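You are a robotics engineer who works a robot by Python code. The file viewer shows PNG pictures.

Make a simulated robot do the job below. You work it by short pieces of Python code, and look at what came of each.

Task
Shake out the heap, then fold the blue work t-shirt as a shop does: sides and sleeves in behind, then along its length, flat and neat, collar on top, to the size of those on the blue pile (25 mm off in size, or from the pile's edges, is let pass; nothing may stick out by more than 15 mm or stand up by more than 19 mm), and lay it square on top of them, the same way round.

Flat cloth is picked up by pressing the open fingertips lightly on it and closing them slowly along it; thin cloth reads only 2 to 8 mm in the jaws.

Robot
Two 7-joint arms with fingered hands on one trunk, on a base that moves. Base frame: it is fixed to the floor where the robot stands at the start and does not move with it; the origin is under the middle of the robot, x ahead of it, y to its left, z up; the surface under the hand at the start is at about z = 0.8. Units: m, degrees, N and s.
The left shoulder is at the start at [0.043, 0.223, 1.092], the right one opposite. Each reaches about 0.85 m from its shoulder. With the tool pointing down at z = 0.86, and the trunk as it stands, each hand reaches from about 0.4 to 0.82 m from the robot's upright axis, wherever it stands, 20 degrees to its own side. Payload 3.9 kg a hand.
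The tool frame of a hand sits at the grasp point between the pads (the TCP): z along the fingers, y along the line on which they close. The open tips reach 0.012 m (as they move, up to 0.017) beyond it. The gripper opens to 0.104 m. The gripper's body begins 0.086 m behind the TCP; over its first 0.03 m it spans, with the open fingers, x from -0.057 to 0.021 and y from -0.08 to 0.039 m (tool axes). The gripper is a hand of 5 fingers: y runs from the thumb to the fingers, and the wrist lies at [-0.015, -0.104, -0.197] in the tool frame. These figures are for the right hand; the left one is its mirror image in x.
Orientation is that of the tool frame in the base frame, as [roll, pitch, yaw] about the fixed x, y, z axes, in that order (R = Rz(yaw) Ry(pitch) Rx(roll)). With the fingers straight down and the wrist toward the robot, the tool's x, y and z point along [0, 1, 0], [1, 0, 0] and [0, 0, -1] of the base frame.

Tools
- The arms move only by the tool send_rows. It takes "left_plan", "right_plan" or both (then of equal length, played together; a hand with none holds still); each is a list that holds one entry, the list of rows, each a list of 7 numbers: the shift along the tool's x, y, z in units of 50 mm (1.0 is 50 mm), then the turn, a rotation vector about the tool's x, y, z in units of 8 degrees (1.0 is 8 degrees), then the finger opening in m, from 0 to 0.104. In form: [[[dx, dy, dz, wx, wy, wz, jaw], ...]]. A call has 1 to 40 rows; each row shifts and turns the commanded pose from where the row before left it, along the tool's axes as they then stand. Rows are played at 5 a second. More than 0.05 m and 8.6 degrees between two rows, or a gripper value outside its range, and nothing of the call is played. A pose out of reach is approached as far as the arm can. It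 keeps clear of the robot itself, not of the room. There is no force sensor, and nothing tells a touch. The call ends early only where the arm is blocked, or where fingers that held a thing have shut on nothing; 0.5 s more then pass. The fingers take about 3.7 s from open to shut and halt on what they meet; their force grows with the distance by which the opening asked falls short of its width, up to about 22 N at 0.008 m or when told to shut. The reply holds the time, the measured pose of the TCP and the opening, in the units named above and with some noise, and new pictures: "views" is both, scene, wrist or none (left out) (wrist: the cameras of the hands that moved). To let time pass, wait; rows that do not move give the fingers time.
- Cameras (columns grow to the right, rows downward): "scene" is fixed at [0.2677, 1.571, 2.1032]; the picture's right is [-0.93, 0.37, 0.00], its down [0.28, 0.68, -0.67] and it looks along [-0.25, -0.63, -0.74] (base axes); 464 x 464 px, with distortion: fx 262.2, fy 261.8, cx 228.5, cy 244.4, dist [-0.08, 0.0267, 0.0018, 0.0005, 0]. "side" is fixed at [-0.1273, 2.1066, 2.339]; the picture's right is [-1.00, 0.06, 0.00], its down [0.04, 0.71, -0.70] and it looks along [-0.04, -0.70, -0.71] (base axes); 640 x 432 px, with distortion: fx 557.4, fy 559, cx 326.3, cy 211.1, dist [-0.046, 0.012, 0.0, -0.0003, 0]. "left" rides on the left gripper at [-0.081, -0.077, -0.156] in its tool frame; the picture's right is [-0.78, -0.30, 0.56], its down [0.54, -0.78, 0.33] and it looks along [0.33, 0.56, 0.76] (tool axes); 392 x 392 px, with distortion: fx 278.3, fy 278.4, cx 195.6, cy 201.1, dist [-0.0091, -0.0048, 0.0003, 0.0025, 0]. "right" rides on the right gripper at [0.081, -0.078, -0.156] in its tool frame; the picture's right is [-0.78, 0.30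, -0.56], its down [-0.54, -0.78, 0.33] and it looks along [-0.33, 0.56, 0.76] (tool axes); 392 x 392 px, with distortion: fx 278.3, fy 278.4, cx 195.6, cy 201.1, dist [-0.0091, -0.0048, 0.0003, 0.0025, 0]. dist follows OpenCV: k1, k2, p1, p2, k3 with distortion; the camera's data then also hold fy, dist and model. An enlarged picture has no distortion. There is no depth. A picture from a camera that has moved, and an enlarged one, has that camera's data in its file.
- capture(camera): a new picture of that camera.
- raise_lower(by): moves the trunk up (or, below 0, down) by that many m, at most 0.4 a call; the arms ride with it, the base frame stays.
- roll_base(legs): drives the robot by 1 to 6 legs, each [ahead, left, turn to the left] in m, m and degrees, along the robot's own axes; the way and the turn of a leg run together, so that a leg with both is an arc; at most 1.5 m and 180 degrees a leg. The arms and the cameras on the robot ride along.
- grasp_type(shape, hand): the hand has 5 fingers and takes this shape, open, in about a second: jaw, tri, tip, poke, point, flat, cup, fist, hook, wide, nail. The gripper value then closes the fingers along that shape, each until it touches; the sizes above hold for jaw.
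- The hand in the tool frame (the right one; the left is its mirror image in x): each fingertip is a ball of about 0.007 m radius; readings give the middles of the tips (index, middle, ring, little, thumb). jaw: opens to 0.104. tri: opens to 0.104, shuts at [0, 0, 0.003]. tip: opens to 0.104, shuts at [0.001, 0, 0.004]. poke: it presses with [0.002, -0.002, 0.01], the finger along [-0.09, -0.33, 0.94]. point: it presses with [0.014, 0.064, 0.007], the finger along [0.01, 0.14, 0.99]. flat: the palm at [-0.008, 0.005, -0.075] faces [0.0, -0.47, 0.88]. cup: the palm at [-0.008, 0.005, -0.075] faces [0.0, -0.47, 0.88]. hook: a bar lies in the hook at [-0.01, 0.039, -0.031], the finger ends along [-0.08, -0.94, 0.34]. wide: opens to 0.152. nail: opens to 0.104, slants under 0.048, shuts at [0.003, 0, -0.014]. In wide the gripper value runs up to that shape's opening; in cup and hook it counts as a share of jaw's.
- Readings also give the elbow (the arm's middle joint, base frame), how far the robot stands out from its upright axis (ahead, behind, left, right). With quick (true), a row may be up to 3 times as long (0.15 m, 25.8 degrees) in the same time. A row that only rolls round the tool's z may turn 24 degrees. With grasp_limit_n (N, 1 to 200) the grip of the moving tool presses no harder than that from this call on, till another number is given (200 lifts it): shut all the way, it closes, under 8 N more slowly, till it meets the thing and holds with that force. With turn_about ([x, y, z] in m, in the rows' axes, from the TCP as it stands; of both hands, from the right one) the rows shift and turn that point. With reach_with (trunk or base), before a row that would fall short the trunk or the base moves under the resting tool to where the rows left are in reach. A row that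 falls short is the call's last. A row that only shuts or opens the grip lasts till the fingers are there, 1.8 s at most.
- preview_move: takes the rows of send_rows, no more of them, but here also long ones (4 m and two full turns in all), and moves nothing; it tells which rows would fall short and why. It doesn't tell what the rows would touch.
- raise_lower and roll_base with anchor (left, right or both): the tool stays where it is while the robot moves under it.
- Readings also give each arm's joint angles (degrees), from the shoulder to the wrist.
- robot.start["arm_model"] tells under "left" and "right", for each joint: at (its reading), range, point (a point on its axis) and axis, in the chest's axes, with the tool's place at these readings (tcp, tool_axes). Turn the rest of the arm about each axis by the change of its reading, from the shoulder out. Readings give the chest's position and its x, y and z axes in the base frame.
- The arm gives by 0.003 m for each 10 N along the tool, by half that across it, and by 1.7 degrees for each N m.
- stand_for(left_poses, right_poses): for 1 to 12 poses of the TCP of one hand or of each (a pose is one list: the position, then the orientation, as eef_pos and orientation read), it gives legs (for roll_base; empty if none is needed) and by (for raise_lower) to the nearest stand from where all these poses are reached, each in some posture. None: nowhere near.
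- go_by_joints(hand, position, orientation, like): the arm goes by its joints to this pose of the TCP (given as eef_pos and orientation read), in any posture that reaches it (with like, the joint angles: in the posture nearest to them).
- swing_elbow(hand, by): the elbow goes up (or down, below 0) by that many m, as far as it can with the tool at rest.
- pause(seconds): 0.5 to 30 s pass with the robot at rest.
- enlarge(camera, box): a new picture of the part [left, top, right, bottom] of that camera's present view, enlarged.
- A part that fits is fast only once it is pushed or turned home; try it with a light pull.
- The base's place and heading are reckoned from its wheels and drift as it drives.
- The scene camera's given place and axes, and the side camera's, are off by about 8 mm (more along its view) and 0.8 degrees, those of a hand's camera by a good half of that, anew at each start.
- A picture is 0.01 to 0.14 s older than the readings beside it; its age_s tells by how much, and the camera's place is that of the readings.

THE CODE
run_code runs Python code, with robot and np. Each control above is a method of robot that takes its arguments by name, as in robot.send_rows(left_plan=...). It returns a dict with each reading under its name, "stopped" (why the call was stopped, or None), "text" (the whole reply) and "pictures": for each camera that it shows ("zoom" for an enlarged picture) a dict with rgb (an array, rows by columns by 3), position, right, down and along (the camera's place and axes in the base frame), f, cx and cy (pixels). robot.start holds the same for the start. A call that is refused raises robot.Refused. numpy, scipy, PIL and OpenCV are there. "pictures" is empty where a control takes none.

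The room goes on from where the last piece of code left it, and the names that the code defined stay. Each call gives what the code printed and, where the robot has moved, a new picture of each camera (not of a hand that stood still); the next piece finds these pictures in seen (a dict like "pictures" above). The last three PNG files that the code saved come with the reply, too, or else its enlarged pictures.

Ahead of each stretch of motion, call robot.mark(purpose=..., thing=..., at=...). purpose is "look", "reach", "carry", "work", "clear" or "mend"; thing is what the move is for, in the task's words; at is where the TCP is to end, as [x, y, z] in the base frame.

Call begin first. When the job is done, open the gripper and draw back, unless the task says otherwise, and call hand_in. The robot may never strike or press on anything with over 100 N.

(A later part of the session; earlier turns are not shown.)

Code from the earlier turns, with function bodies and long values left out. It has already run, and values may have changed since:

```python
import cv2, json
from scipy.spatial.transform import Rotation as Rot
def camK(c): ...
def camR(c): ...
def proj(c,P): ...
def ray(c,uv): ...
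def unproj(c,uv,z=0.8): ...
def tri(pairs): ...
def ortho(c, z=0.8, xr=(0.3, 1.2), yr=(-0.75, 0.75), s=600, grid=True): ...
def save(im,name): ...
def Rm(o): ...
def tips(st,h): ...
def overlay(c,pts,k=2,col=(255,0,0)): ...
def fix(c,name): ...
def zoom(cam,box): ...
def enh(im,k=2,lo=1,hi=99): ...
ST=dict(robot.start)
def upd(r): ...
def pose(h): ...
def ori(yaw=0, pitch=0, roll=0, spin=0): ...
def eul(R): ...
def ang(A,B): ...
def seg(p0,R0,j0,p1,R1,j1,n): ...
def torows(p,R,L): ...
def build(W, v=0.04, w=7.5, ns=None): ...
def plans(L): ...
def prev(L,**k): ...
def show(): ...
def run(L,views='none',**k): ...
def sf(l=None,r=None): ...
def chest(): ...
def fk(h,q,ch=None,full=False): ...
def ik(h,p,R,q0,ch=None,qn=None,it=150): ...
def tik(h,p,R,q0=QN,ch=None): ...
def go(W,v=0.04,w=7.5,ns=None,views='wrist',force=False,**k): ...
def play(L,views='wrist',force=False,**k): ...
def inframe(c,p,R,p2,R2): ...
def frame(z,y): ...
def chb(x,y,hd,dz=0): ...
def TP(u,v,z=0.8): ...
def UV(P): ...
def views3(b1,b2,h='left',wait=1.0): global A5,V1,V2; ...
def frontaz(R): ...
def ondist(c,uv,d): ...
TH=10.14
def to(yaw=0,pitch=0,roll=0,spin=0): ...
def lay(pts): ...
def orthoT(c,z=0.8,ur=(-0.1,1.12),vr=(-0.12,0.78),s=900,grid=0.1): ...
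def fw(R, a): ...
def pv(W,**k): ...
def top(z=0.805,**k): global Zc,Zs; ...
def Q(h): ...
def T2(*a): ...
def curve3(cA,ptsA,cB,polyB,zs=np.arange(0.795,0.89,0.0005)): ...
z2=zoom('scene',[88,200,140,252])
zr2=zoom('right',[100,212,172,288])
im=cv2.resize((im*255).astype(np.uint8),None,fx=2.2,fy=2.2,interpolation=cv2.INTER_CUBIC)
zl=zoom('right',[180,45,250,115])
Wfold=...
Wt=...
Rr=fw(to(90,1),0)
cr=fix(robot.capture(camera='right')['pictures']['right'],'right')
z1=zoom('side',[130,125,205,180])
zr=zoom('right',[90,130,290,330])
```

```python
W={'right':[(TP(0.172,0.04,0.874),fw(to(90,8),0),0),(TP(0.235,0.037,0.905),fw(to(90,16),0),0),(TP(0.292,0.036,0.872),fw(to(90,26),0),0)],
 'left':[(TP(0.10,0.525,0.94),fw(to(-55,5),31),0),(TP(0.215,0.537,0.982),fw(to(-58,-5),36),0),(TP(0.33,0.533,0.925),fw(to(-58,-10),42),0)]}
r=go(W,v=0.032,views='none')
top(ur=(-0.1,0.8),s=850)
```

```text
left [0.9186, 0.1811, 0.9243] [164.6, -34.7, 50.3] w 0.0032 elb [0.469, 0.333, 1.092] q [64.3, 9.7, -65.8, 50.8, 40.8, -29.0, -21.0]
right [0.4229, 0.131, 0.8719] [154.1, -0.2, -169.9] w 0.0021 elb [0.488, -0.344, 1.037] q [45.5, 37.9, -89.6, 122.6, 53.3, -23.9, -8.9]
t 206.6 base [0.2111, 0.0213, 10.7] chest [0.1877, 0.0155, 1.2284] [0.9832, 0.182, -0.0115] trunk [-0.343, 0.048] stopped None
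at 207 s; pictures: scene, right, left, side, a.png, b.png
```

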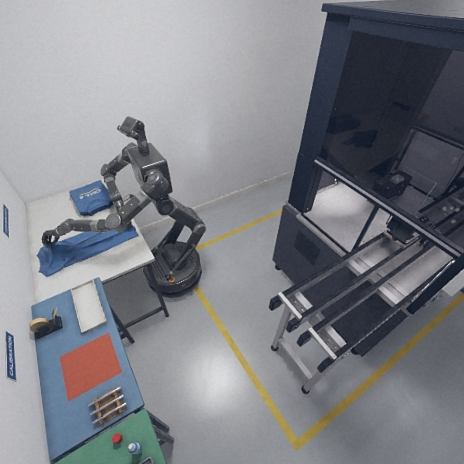

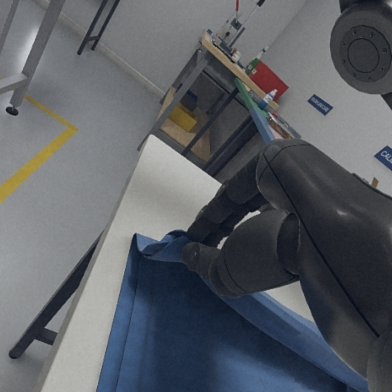

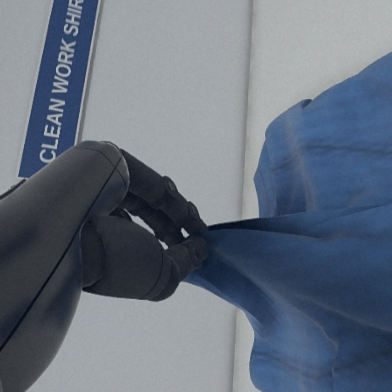

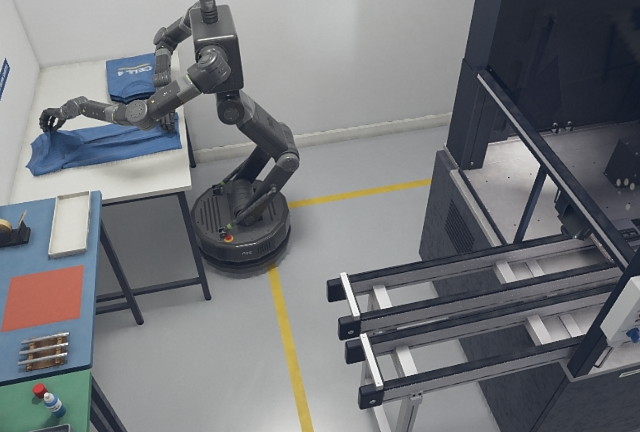

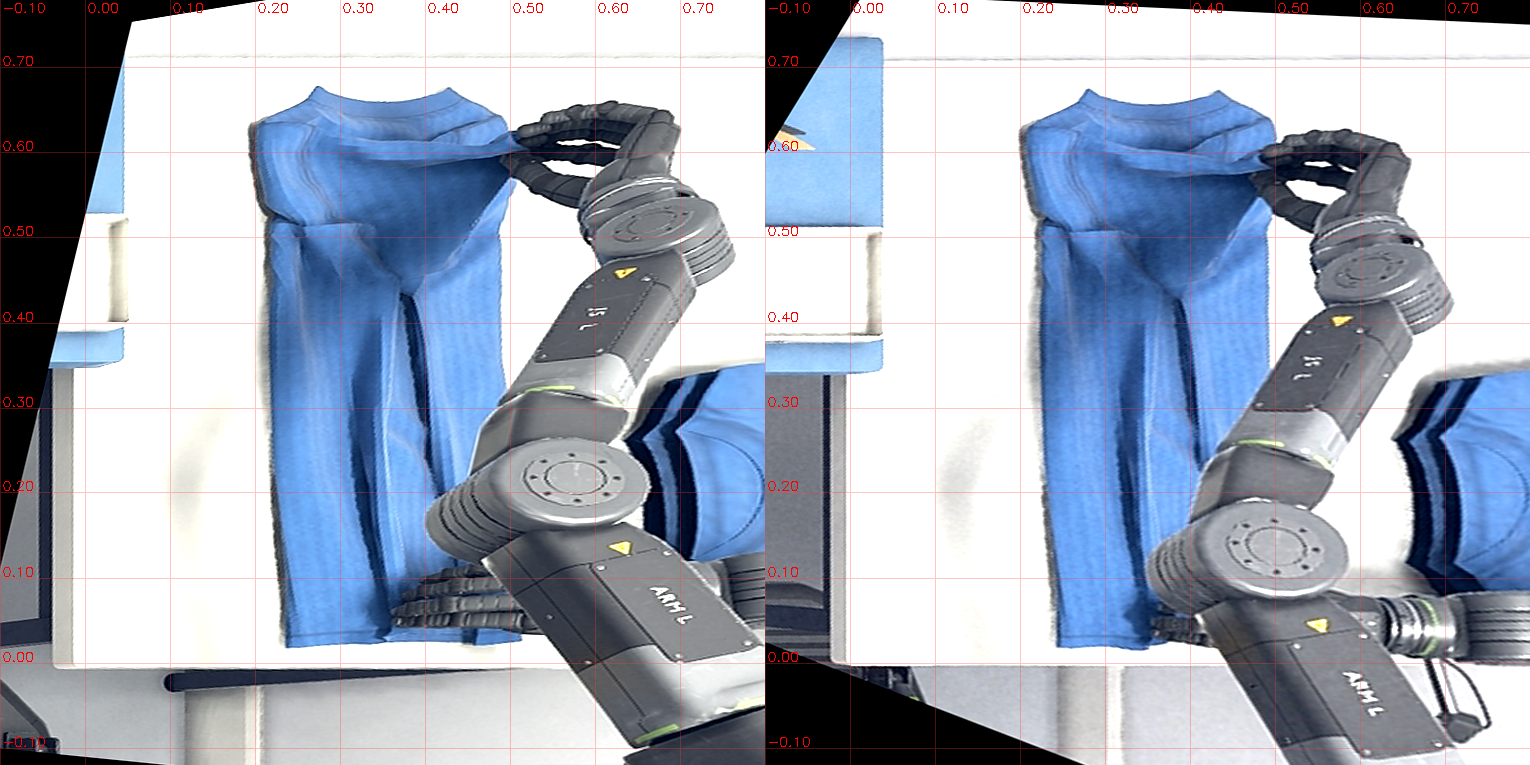

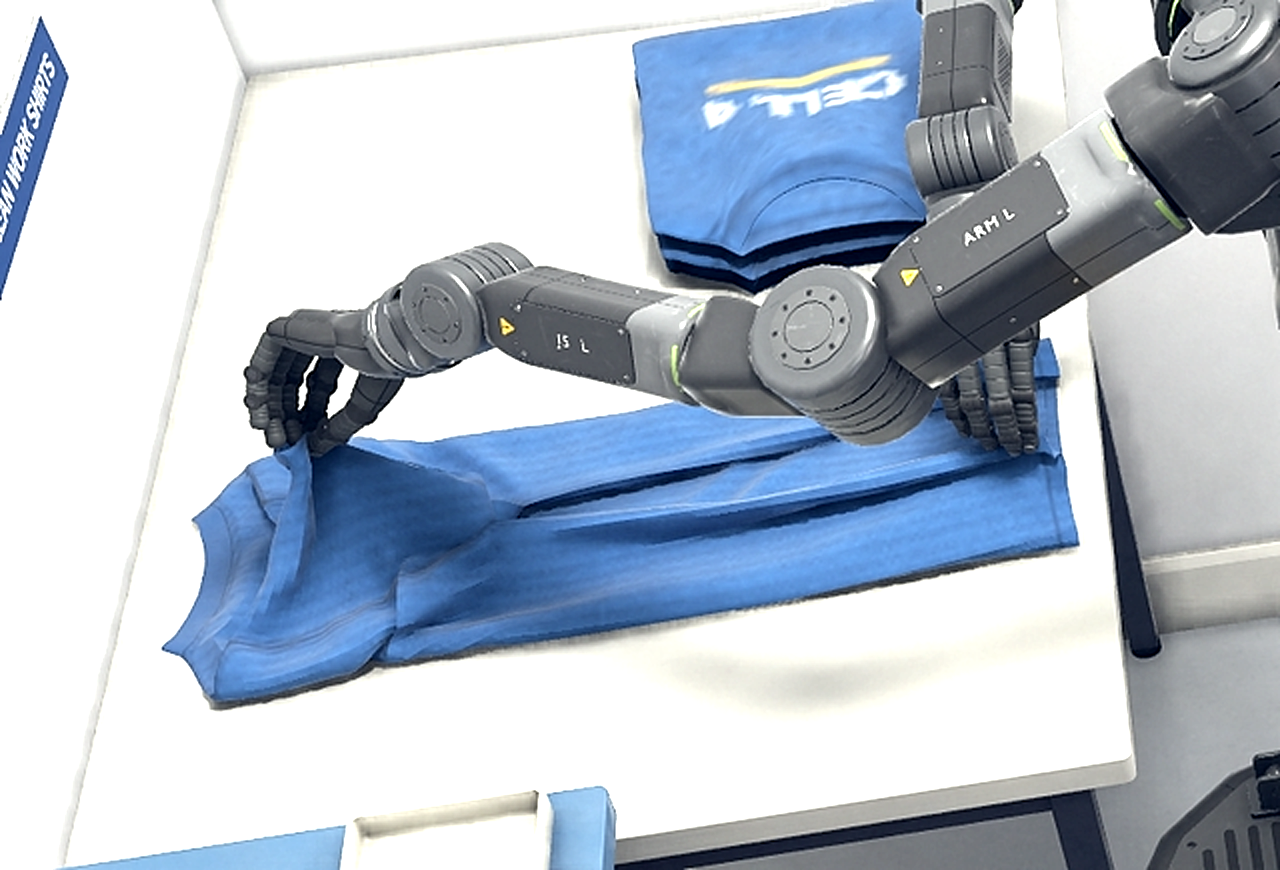

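```python
W={'right':[(TP(0.31,0.036,0.848),fw(to(90,30),0),0),(TP(0.32,0.035,0.826),fw(to(90,32),0),0)],
 'left':[(TP(0.372,0.524,0.885),fw(to(-60,-14),45),0),(TP(0.40,0.516,0.848),fw(to(-62,-18),47),0)]}
r=go(W,v=0.025,views='none')
top(ur=(-0.1,0.8),s=850)
cl=fix(robot.capture(camera='left')['pictures']['left'],'left'); cr=fix(robot.capture(camera='right')['pictures']['right'],'right'); save(np.hstack([enh(cl['rgb']),enh(cr['rgb'])]),'c.png')
```

```text
left [0.9141, 0.1097, 0.848] [171.3, -40.3, 48.0] w 0.0032 elb [0.477, 0.237, 1.081] q [62.2, -6.9, -73.1, 30.5, 20.2, -23.6, -4.8]
right [0.4268, 0.1035, 0.8259] [147.8, 0.1, -170.0] w 0.0021 elb [0.516, -0.348, 1.081] q [58.0, 39.6, -114.3, 114.4, 66.4, 4.9, -21.8]
t 208.5 base [0.2111, 0.0214, 10.7] chest [0.1875, 0.0149, 1.2295] [0.9832, 0.1821, -0.0109] trunk [-0.343, 0.048] stopped None
at 209 s; pictures: scene, right, left, side, a.png, b.png, c.png
```

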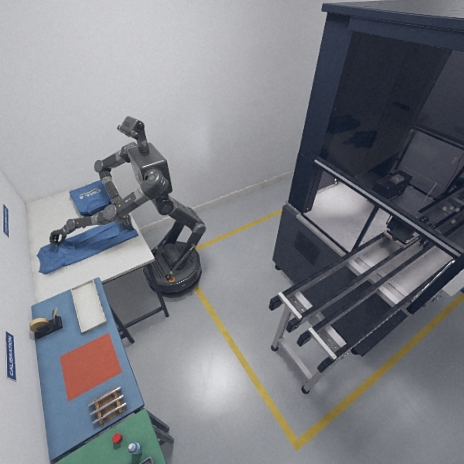

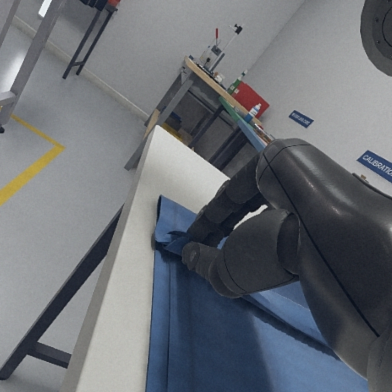

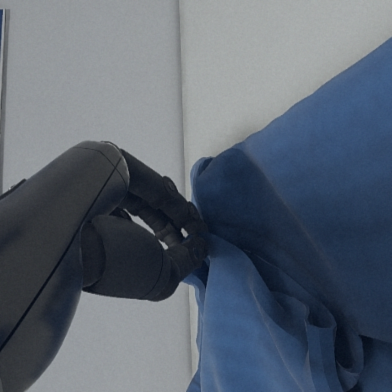

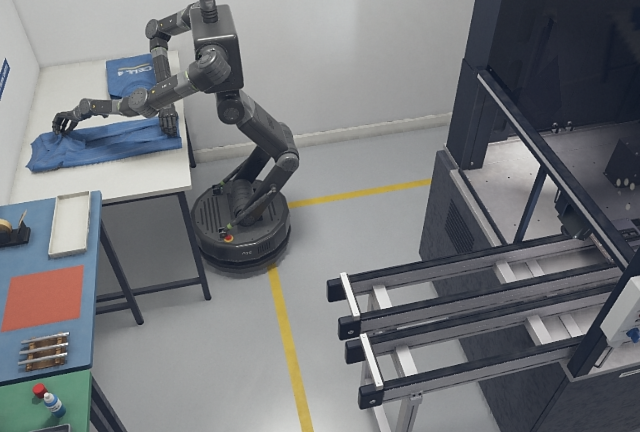

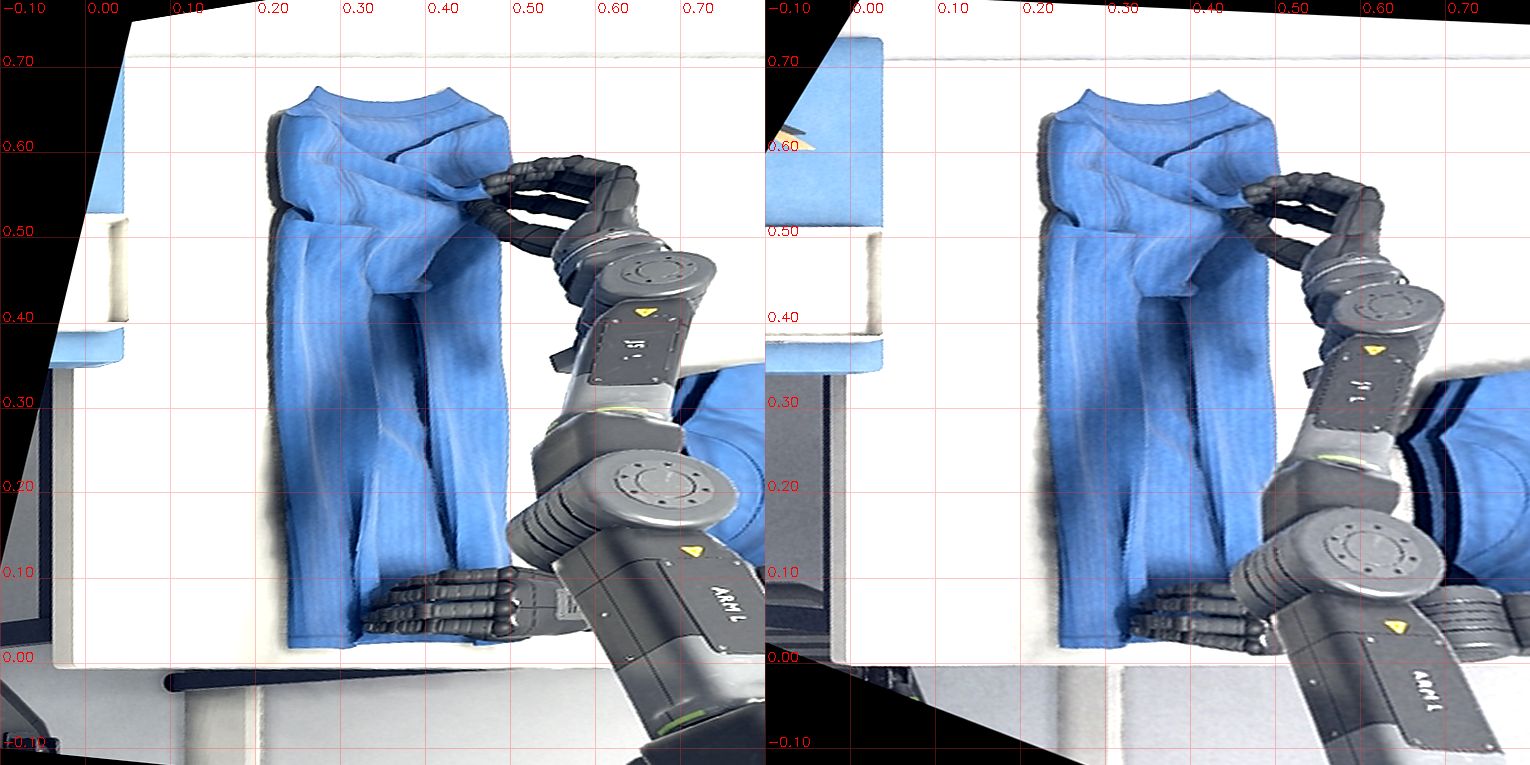

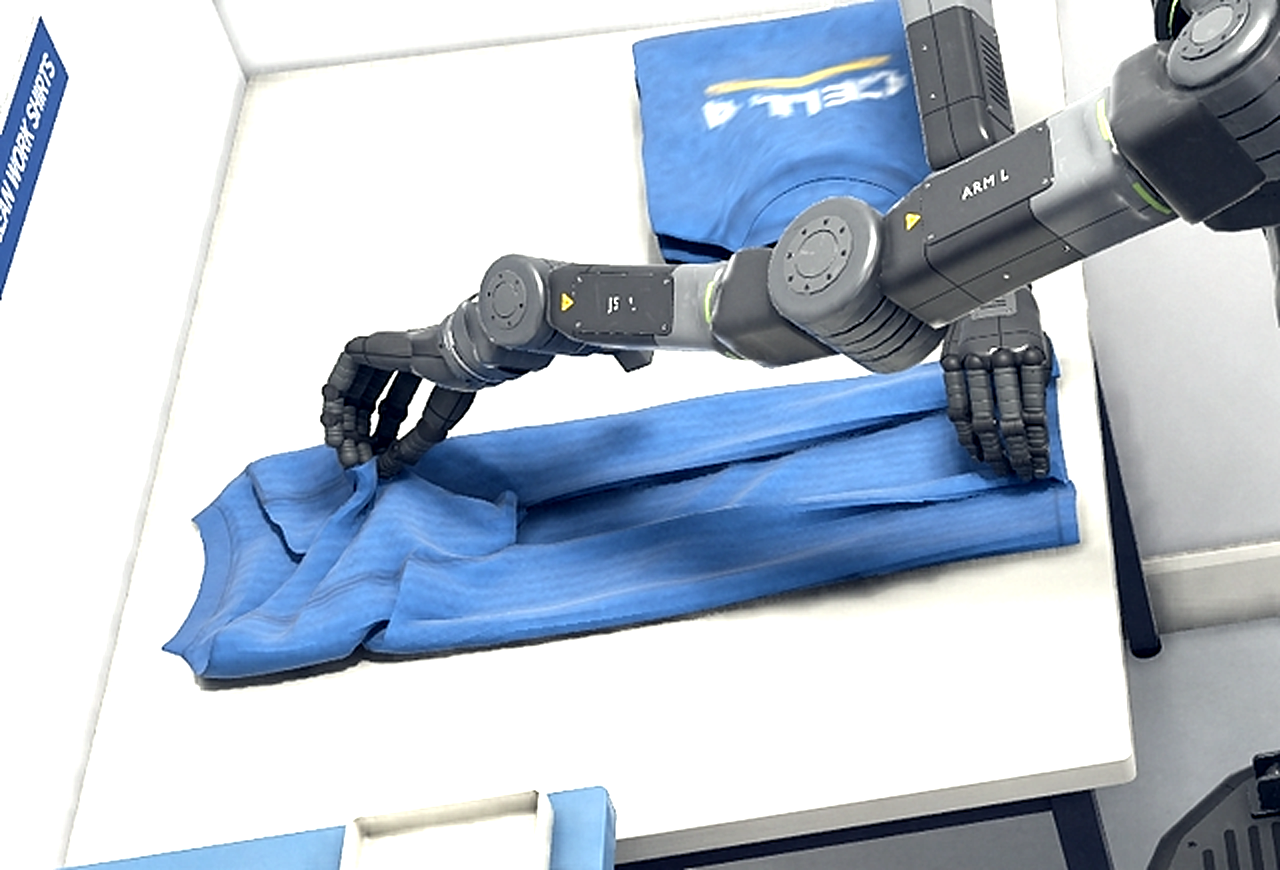

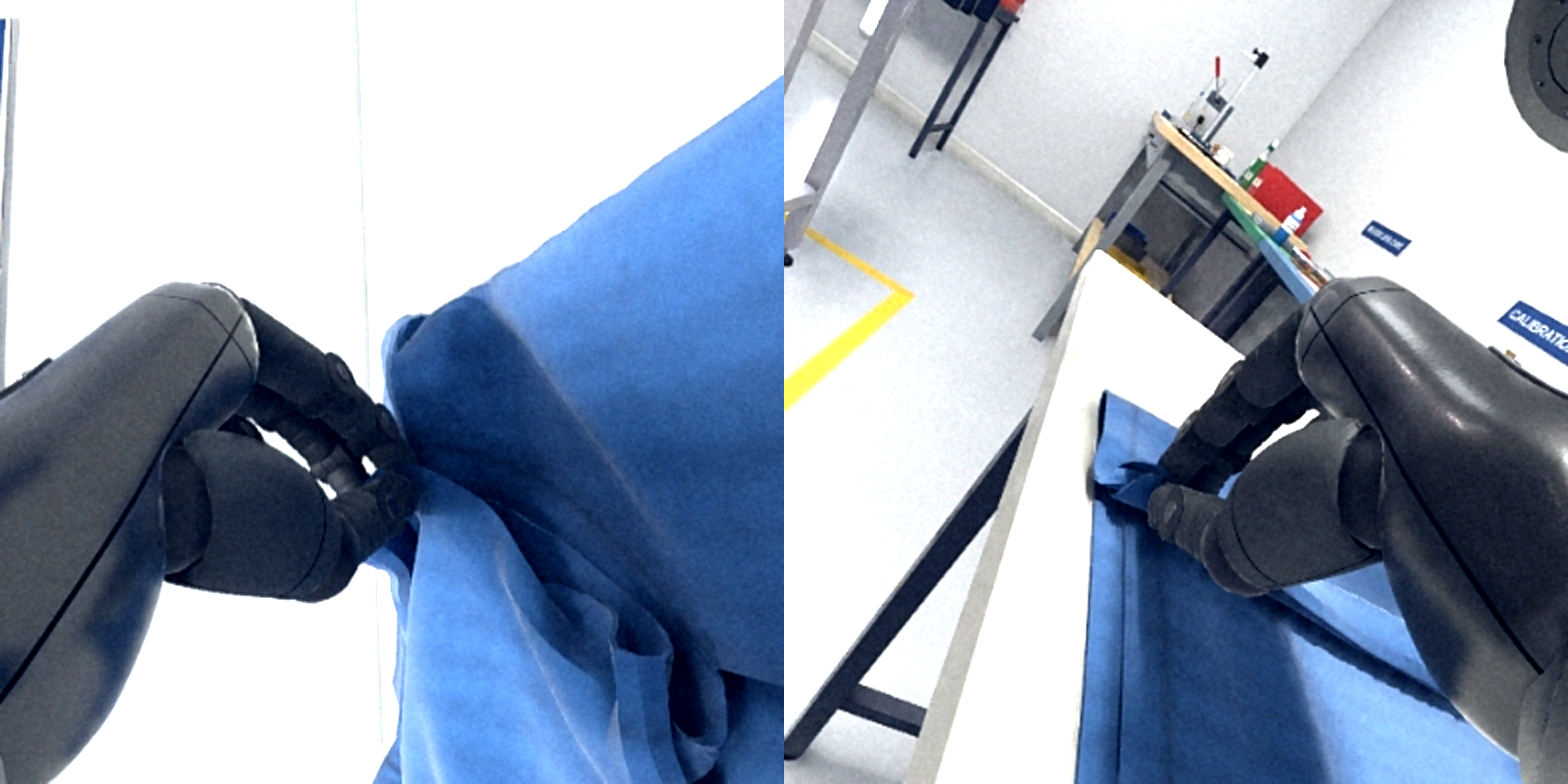

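```python
robot.mark(purpose='clear',thing='blue work t-shirt: left sleeve and hem corner',at=TP(0.26,0.36,0.94).tolist())
W={'right':[(TP(0.336,0.035,0.822),None,0),(TP(0.346,0.035,0.824),None,0.022),(TP(0.375,0.035,0.845),fw(to(90,28),0),0.035),(TP(0.40,0.04,0.875),fw(to(85,22),0),0.045),(TP(0.46,0.06,0.91),fw(to(75,10),0),0.06)],
 'left':[(TP(0.402,0.514,0.841),None,0),(TP(0.406,0.514,0.843),None,0.022),(TP(0.412,0.512,0.866),fw(to(-60,-14),45),0.035),(TP(0.39,0.49,0.905),fw(to(-52,-8),40),0.045),(TP(0.26,0.36,0.94),to(-8,25),0.06)]}
r=go(W,v=[0.02,0.02,0.025,0.035,0.045],ns=[1,3,2,2,3],views='none')
top(ur=(-0.1,0.8),s=850)
```

```text
left [0.7366, 0.2187, 0.9398] [154.8, 0.2, 91.8] w 0.058 elb [0.337, 0.424, 1.003] q [36.9, 30.1, -50.2, 107.8, 2.1, -62.7, 51.4]
right [0.4764, -0.0299, 0.9091] [170.0, -0.1, 175.4] w 0.0584 elb [0.445, -0.461, 1.154] q [60.8, 66.5, -94.2, 138.9, 56.6, -31.9, 1.9]
t 212.9 base [0.2111, 0.0213, 10.7] chest [0.1864, 0.015, 1.2295] [0.9832, 0.1821, -0.01] trunk [-0.343, 0.048] stopped None
at 213 s; pictures: scene, right, left, side, a.png, b.png
```

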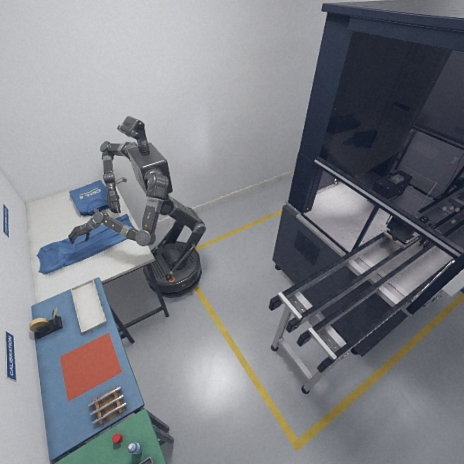

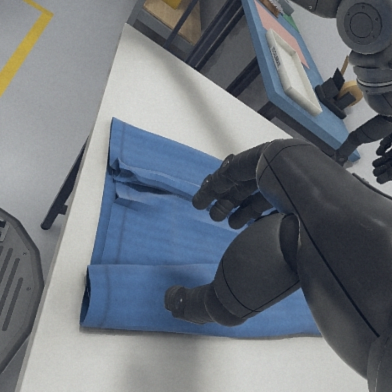

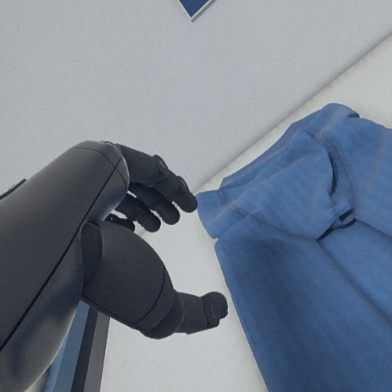

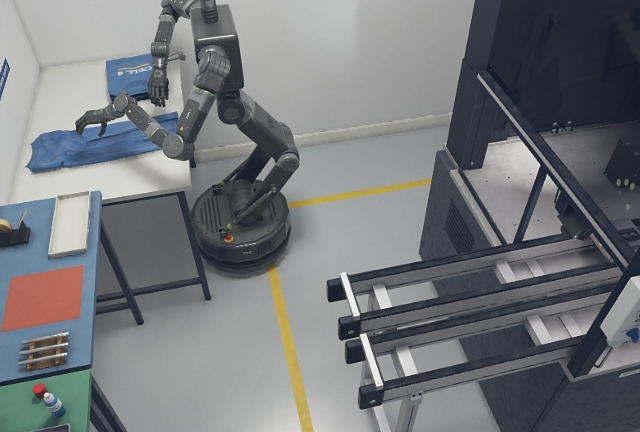

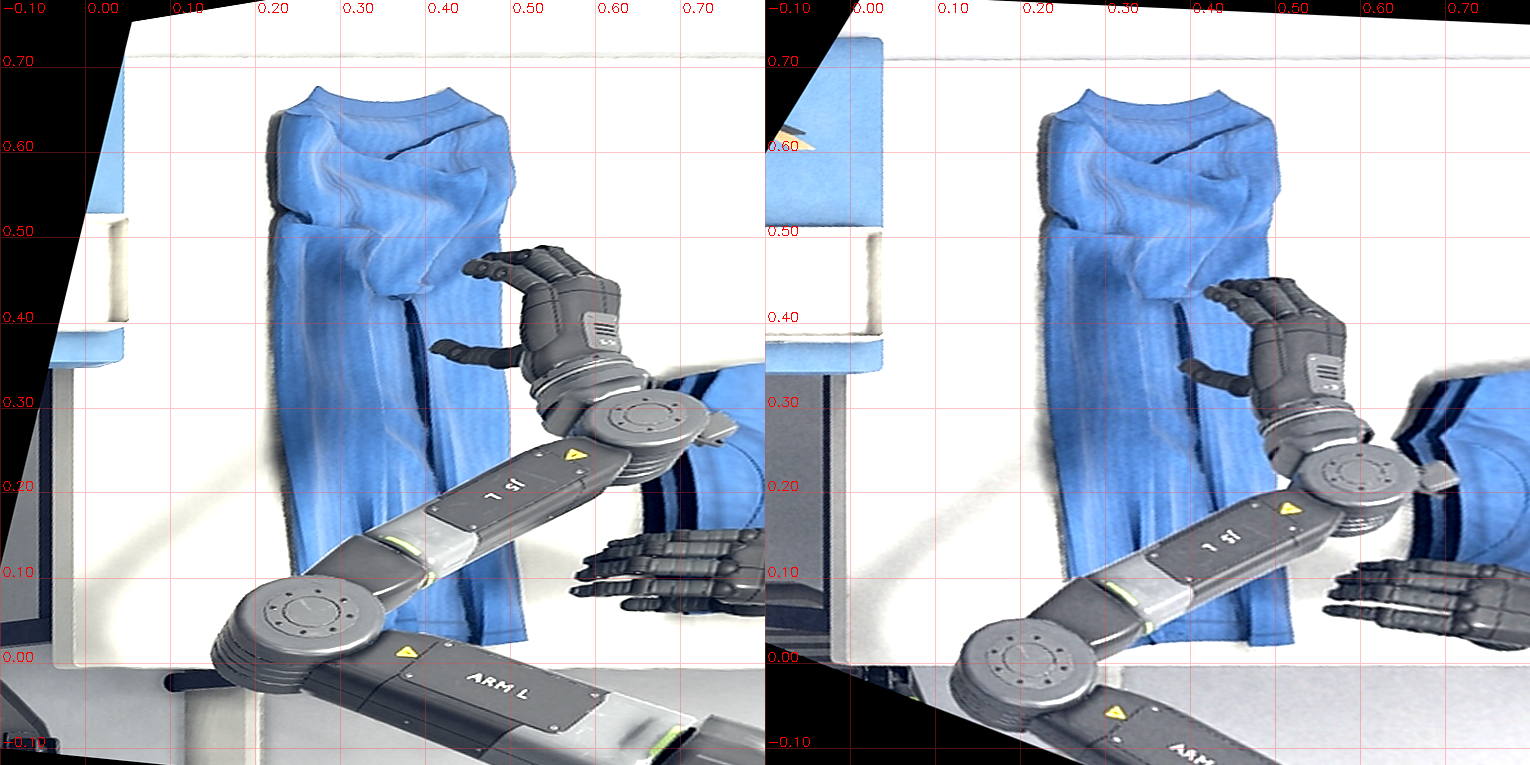

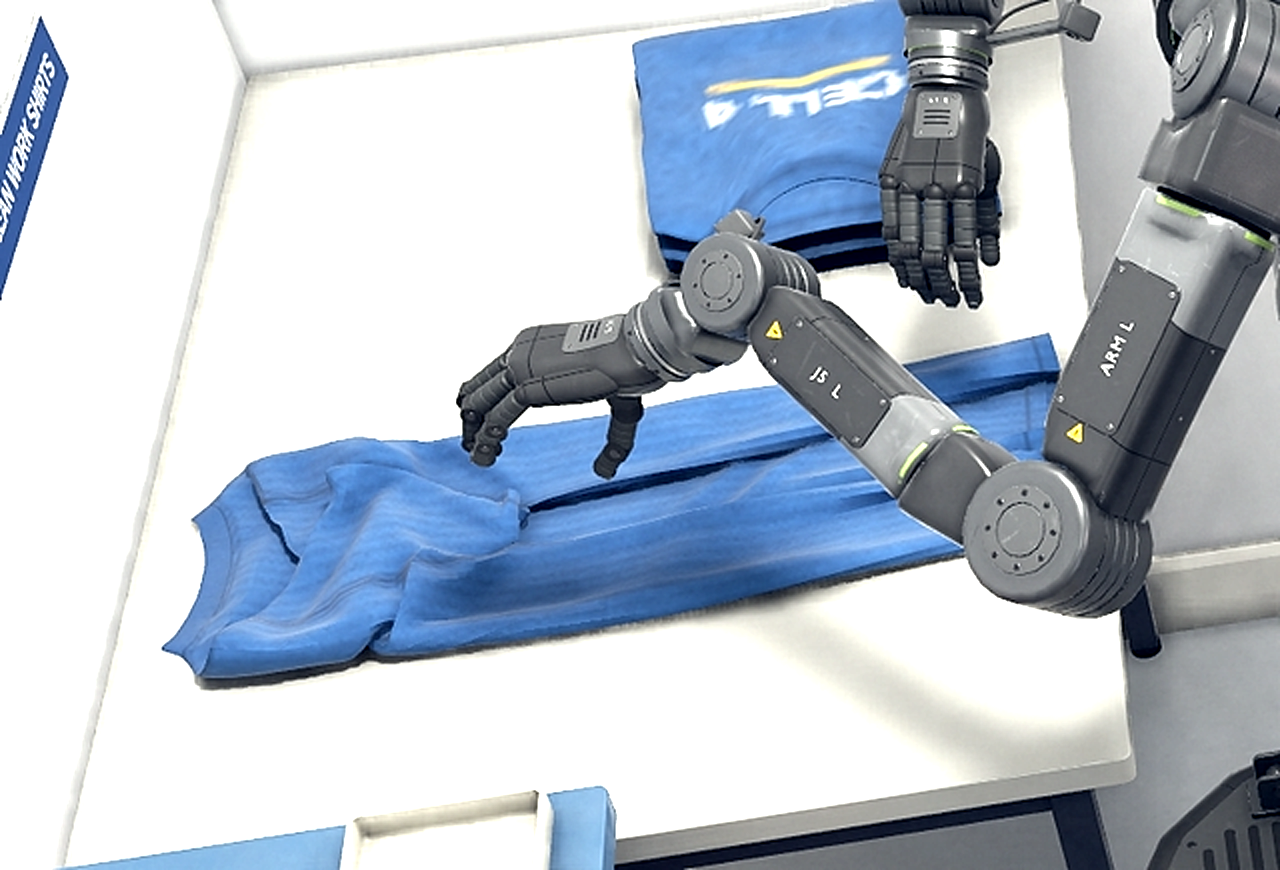

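```python
def chq(u,v,hd,z=1.229,off=-0.0235,pit=0.011):
    Q=Rot.from_euler('z',hd+TH,degrees=True).as_matrix(); P=TP(u,v,0)
    return Q@np.array([off,0,z])+P,Q@Rot.from_euler('y',pit).as_matrix()
ql=ST['left_joint angles']
for vb in (-0.47,-0.52):
    ch=chq(0.365,vb,0); print('base v',vb)
    q=ql
    for p,R in [(TP(0.275,0.03,0.82),to(0,20)),(TP(0.275,-0.02,0.80),to(0,45)),(TP(0.275,-0.10,0.92),to(0,40)),(TP(0.275,-0.12,1.03),to(0,20)),(TP(0.275,-0.10,1.09),to(0,10))]:
        q=tik('left',p,R,q,ch)
ch=chq(0.365,-0.165,0); print('fwd')
for p,R in [(TP(0.26,0.22,1.08),to(0,10)),(TP(0.25,0.40,0.84),to(0,0)),(TP(0.25,0.40,0.815),to(0,-15)),(TP(0.25,0.44,0.815),to(0,0))]:
    q=tik('left',p,R,q,ch)
cr=fix(robot.capture(camera='right')['pictures']['right'],'right'); zr=zoom('right',[50,90,290,350]); save(enh(zr['rgb']),'c.png')
save(orthoT(cr,0.81,ur=(0.15,0.6),vr=(-0.03,0.25),s=2400,grid=0.05),'a.png')
zl=zoom('left',[170,80,392,302]); save(enh(zl['rgb']),'b.png')
```

```text
base v -0.47
left [0.41 0.15 0.82] [ 24.  25. -54. 102. -15. -64.  64.] err 0.0 0.0 elb [0.02 0.34 0.96]
left [0.36 0.14 0.8 ] [ 15.  28. -67.  99. -62. -62.  99.] err 0.0 0.0 elb [-0.03  0.34  0.94]
left [0.29 0.12 0.92] [ 12.  34. -68. 132. -50. -79.  74.] err 0.0 0.0 elb [-0.05  0.37  0.96]
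left [0.27 0.12 1.03] [  27.   17.  -49.  143.  -14. -114.   44.] err 0.027 4.4 elb [0.05 0.3  0.95]
left [0.29 0.12 1.09] [  76.   33.  -67.  141.   44. -114.   86.] err 0.002 0.6 elb [0.16 0.4  1.17]
base v -0.52
left [0.41 0.15 0.82] [ 30.  21. -53.  92. -12. -60.  62.] err 0.0 0.0 elb [0.01 0.32 0.96]
left [0.36 0.14 0.8 ] [ 19.  25. -64.  92. -60. -57.  99.] err 0.0 0.0 elb [-0.05  0.32  0.94]
left [0.29 0.12 0.92] [ 18.  33. -64. 126. -42. -75.  74.] err 0.0 0.0 elb [-0.07  0.36  0.96]
left [0.27 0.12 1.03] [  37.   23.  -50.  140.   -2. -109.   53.] err 0.0 0.0 elb [0.03 0.33 0.99]
left [0.29 0.12 1.09] [  63.   28.  -53.  132.   32. -114.   68.] err 0.004 0.9 elb [0.11 0.37 1.1 ]
fwd
left [0.6  0.19 1.08] [  67.   34.  -59.  140.   38. -114.   77.] err 0.001 0.2 elb [0.44 0.46 1.13]
left [0.77 0.24 0.84] [ 54.  27. -70.  84.  27. -67.  59.] err 0.0 0.0 elb [0.43 0.42 1.06]
left [0.77 0.24 0.82] [ 57.  21. -68.  68.  42. -70.  45.] err 0.0 0.0 elb [0.46 0.39 1.06]
left [0.81 0.24 0.82] [ 55.  21. -68.  70.  28. -59.  53.] err 0.0 0.0 elb [0.45 0.39 1.05]
at 213 s; pictures: c.png, a.png, b.png
```

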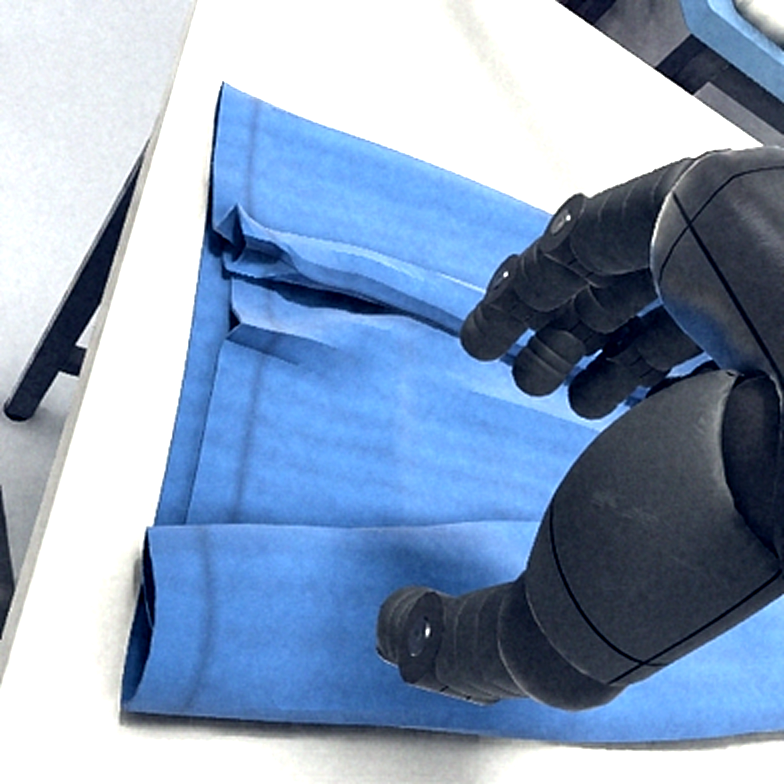

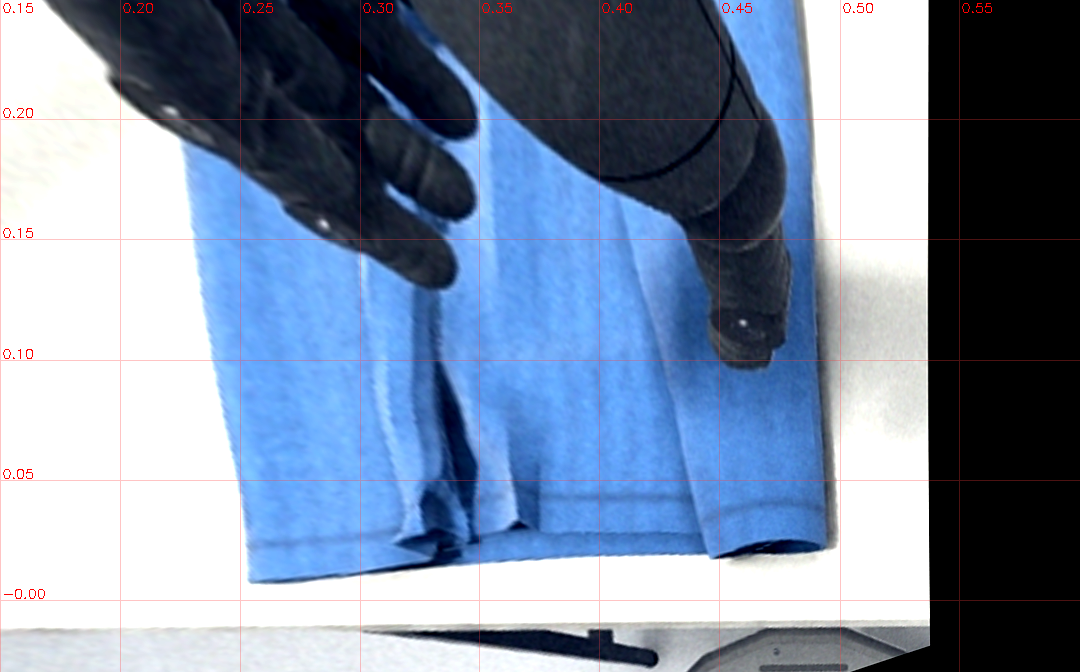

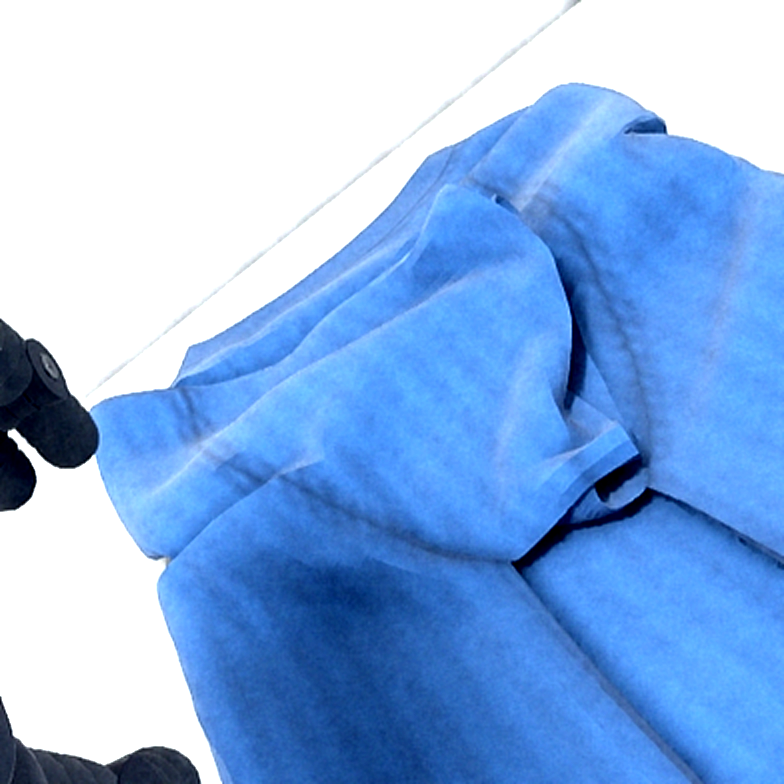

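```python
robot.mark(purpose='reach',thing='blue work t-shirt: hem end',at=TP(0.47,0.0,0.79).tolist())
r=upd(robot.roll_base(legs=[[-0.33,0,0]],anchor='right')); show(); print(r['stopped'])
print(UV(np.array([*ST['robot x, y, heading'][:2],0])).round(3), UV(pose('left')[0]).round(3), UV(pose('right')[0]).round(3))
top(ur=(-0.1,0.8),s=850)
```

```text
left [0.42, 0.1615, 0.9398] [154.8, 0.2, 92.0] w 0.058 elb [0.019, 0.366, 1.003] q [36.8, 30.2, -50.2, 108.0, 2.0, -62.8, 51.5]
right [0.4847, -0.0267, 0.9091] [170.0, -0.1, 175.7] w 0.0584 elb [0.25, -0.346, 1.1329] q [70.5, 29.6, -79.0, 60.6, 114.8, -52.6, -61.3]
t 220.0 base [-0.1062, -0.0395, 10.8] chest [-0.1288, -0.0434, 1.2296] [0.9827, 0.1847, -0.0107] trunk [-0.344, 0.048] stopped None
None
[[ 0.366 -0.515  0.   ]] [[0.261 0.039 0.94 ]] [[0.458 0.069 0.909]]
at 220 s; pictures: scene, right, left, side, a.png, b.png
```

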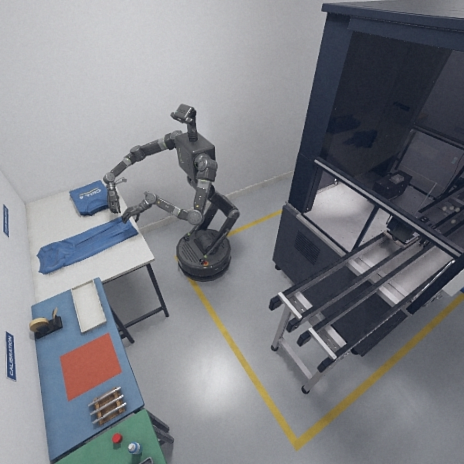

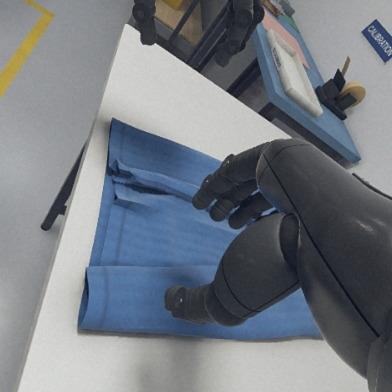

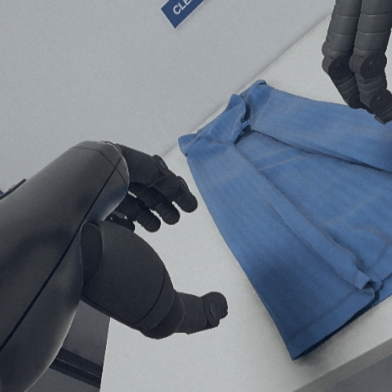

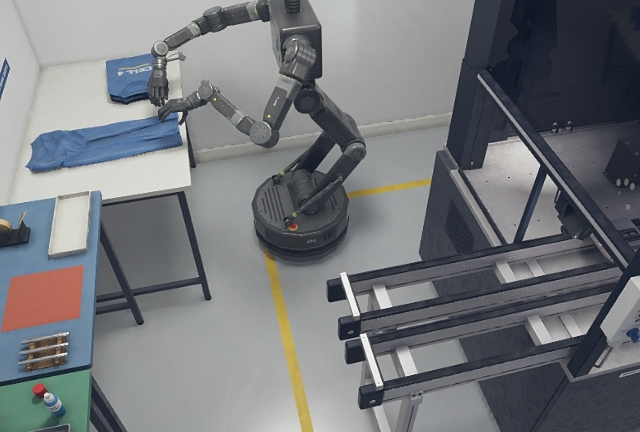

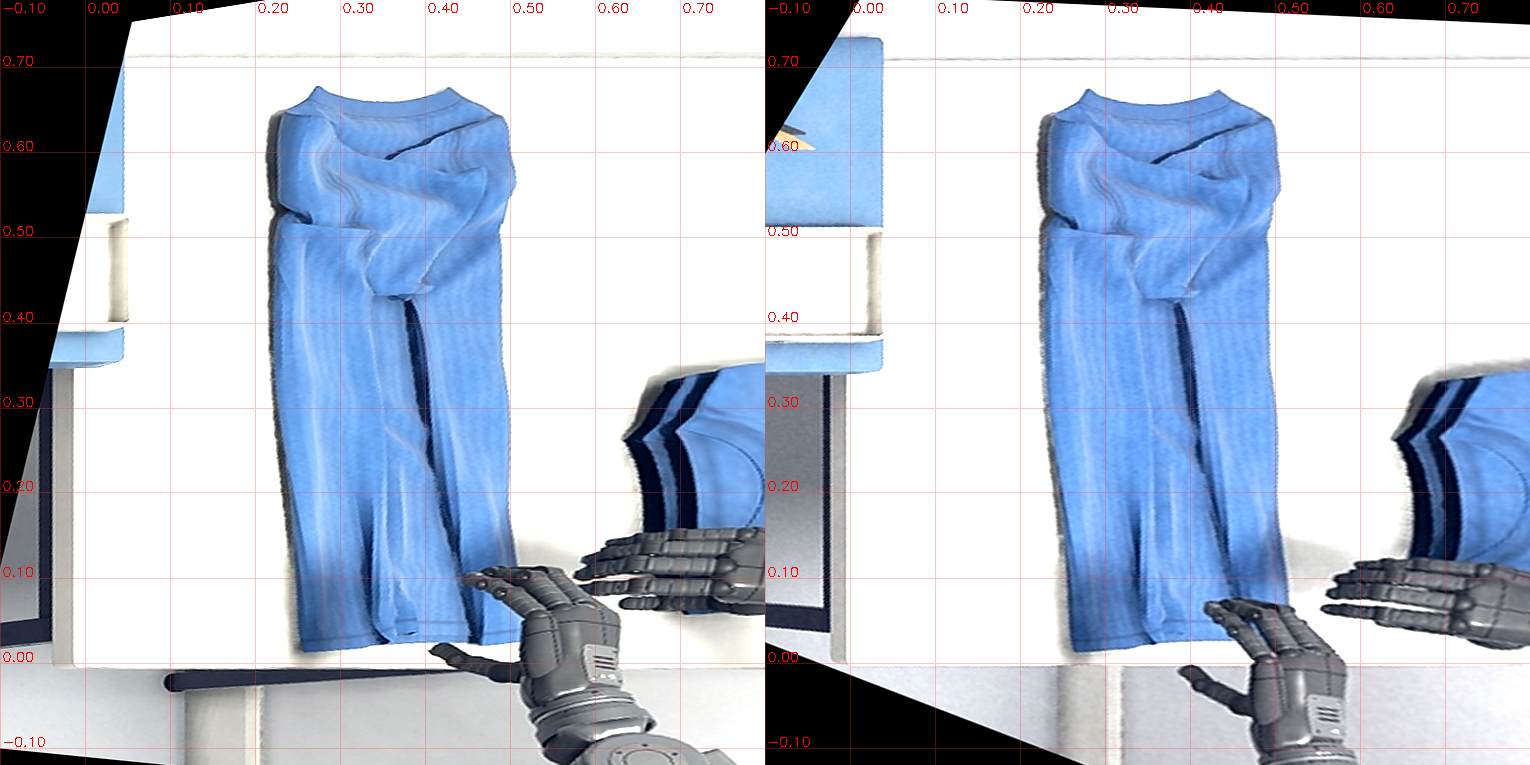

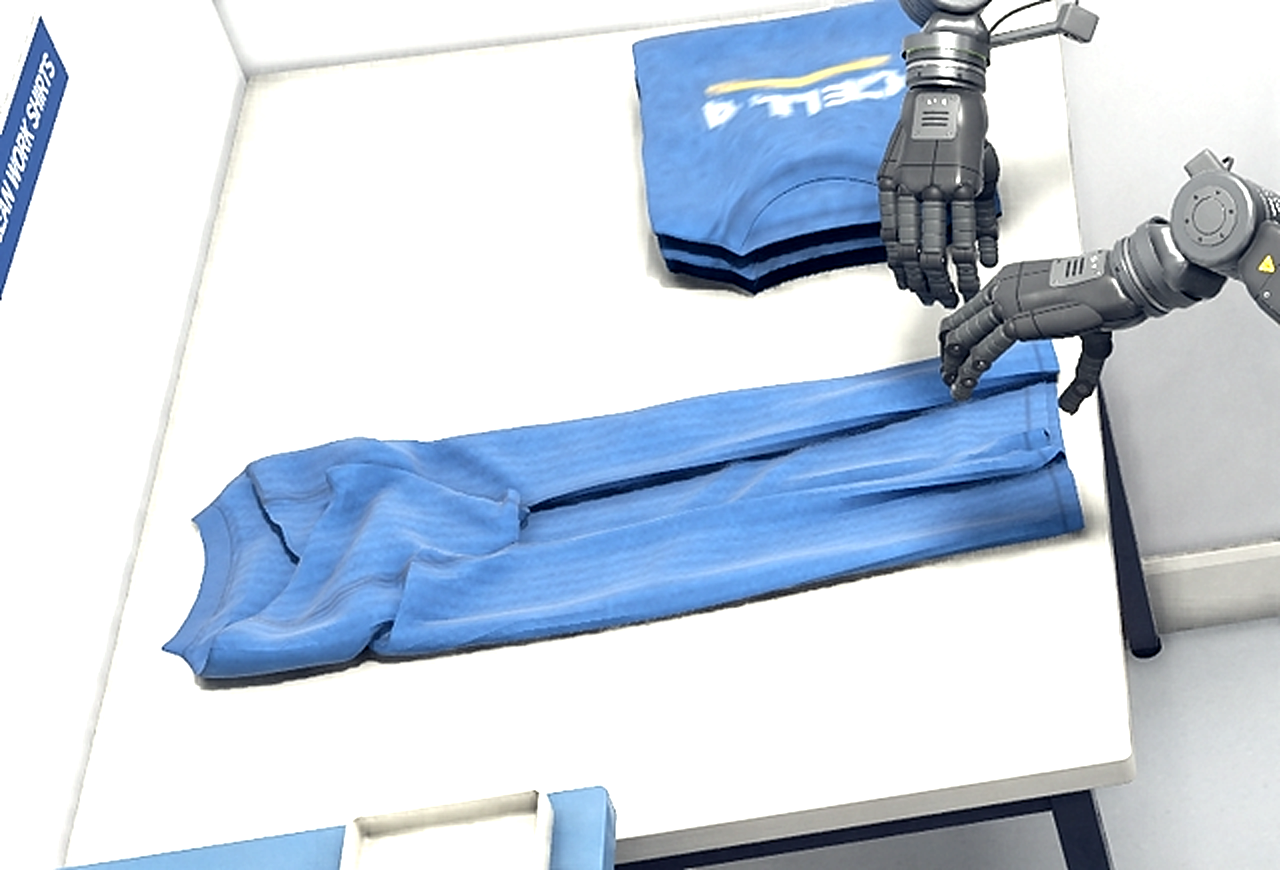

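```python
cl=fix(robot.capture(camera='left')['pictures']['left'],'left'); cr=fix(robot.capture(camera='right')['pictures']['right'],'right')
save(np.vstack([orthoT(c,0.803,ur=(0.15,0.6),vr=(-0.05,0.15),s=2600,grid=0.05) for c in (cl,cr)]),'a.png')
zl=zoom('left',[160,60,392,392]); save(enh(zl['rgb']),'b.png')
for h,s in (('left',-1),('right',1)):
    R=to(20*s,42); print(h, UV(TP(0,0,0.8)+np.array(ST[h+'_fingertips'])@R.T).round(3), UV(TP(0,0,0.8)+R@np.array([0.081*s,-0.078,-0.156])).round(3))
```

```text
left [[ 0.015  0.025  0.821]
 [-0.     0.032  0.82 ]
 [-0.017  0.036  0.825]
 [-0.032  0.034  0.835]
 [-0.009 -0.025  0.772]] [[ 0.021 -0.18   0.864]]
right [[-0.016  0.027  0.822]
 [-0.     0.031  0.821]
 [ 0.017  0.035  0.825]
 [ 0.033  0.035  0.835]
 [ 0.009 -0.025  0.772]] [[-0.021 -0.18   0.864]]
at 220 s; pictures: a.png, b.png
```

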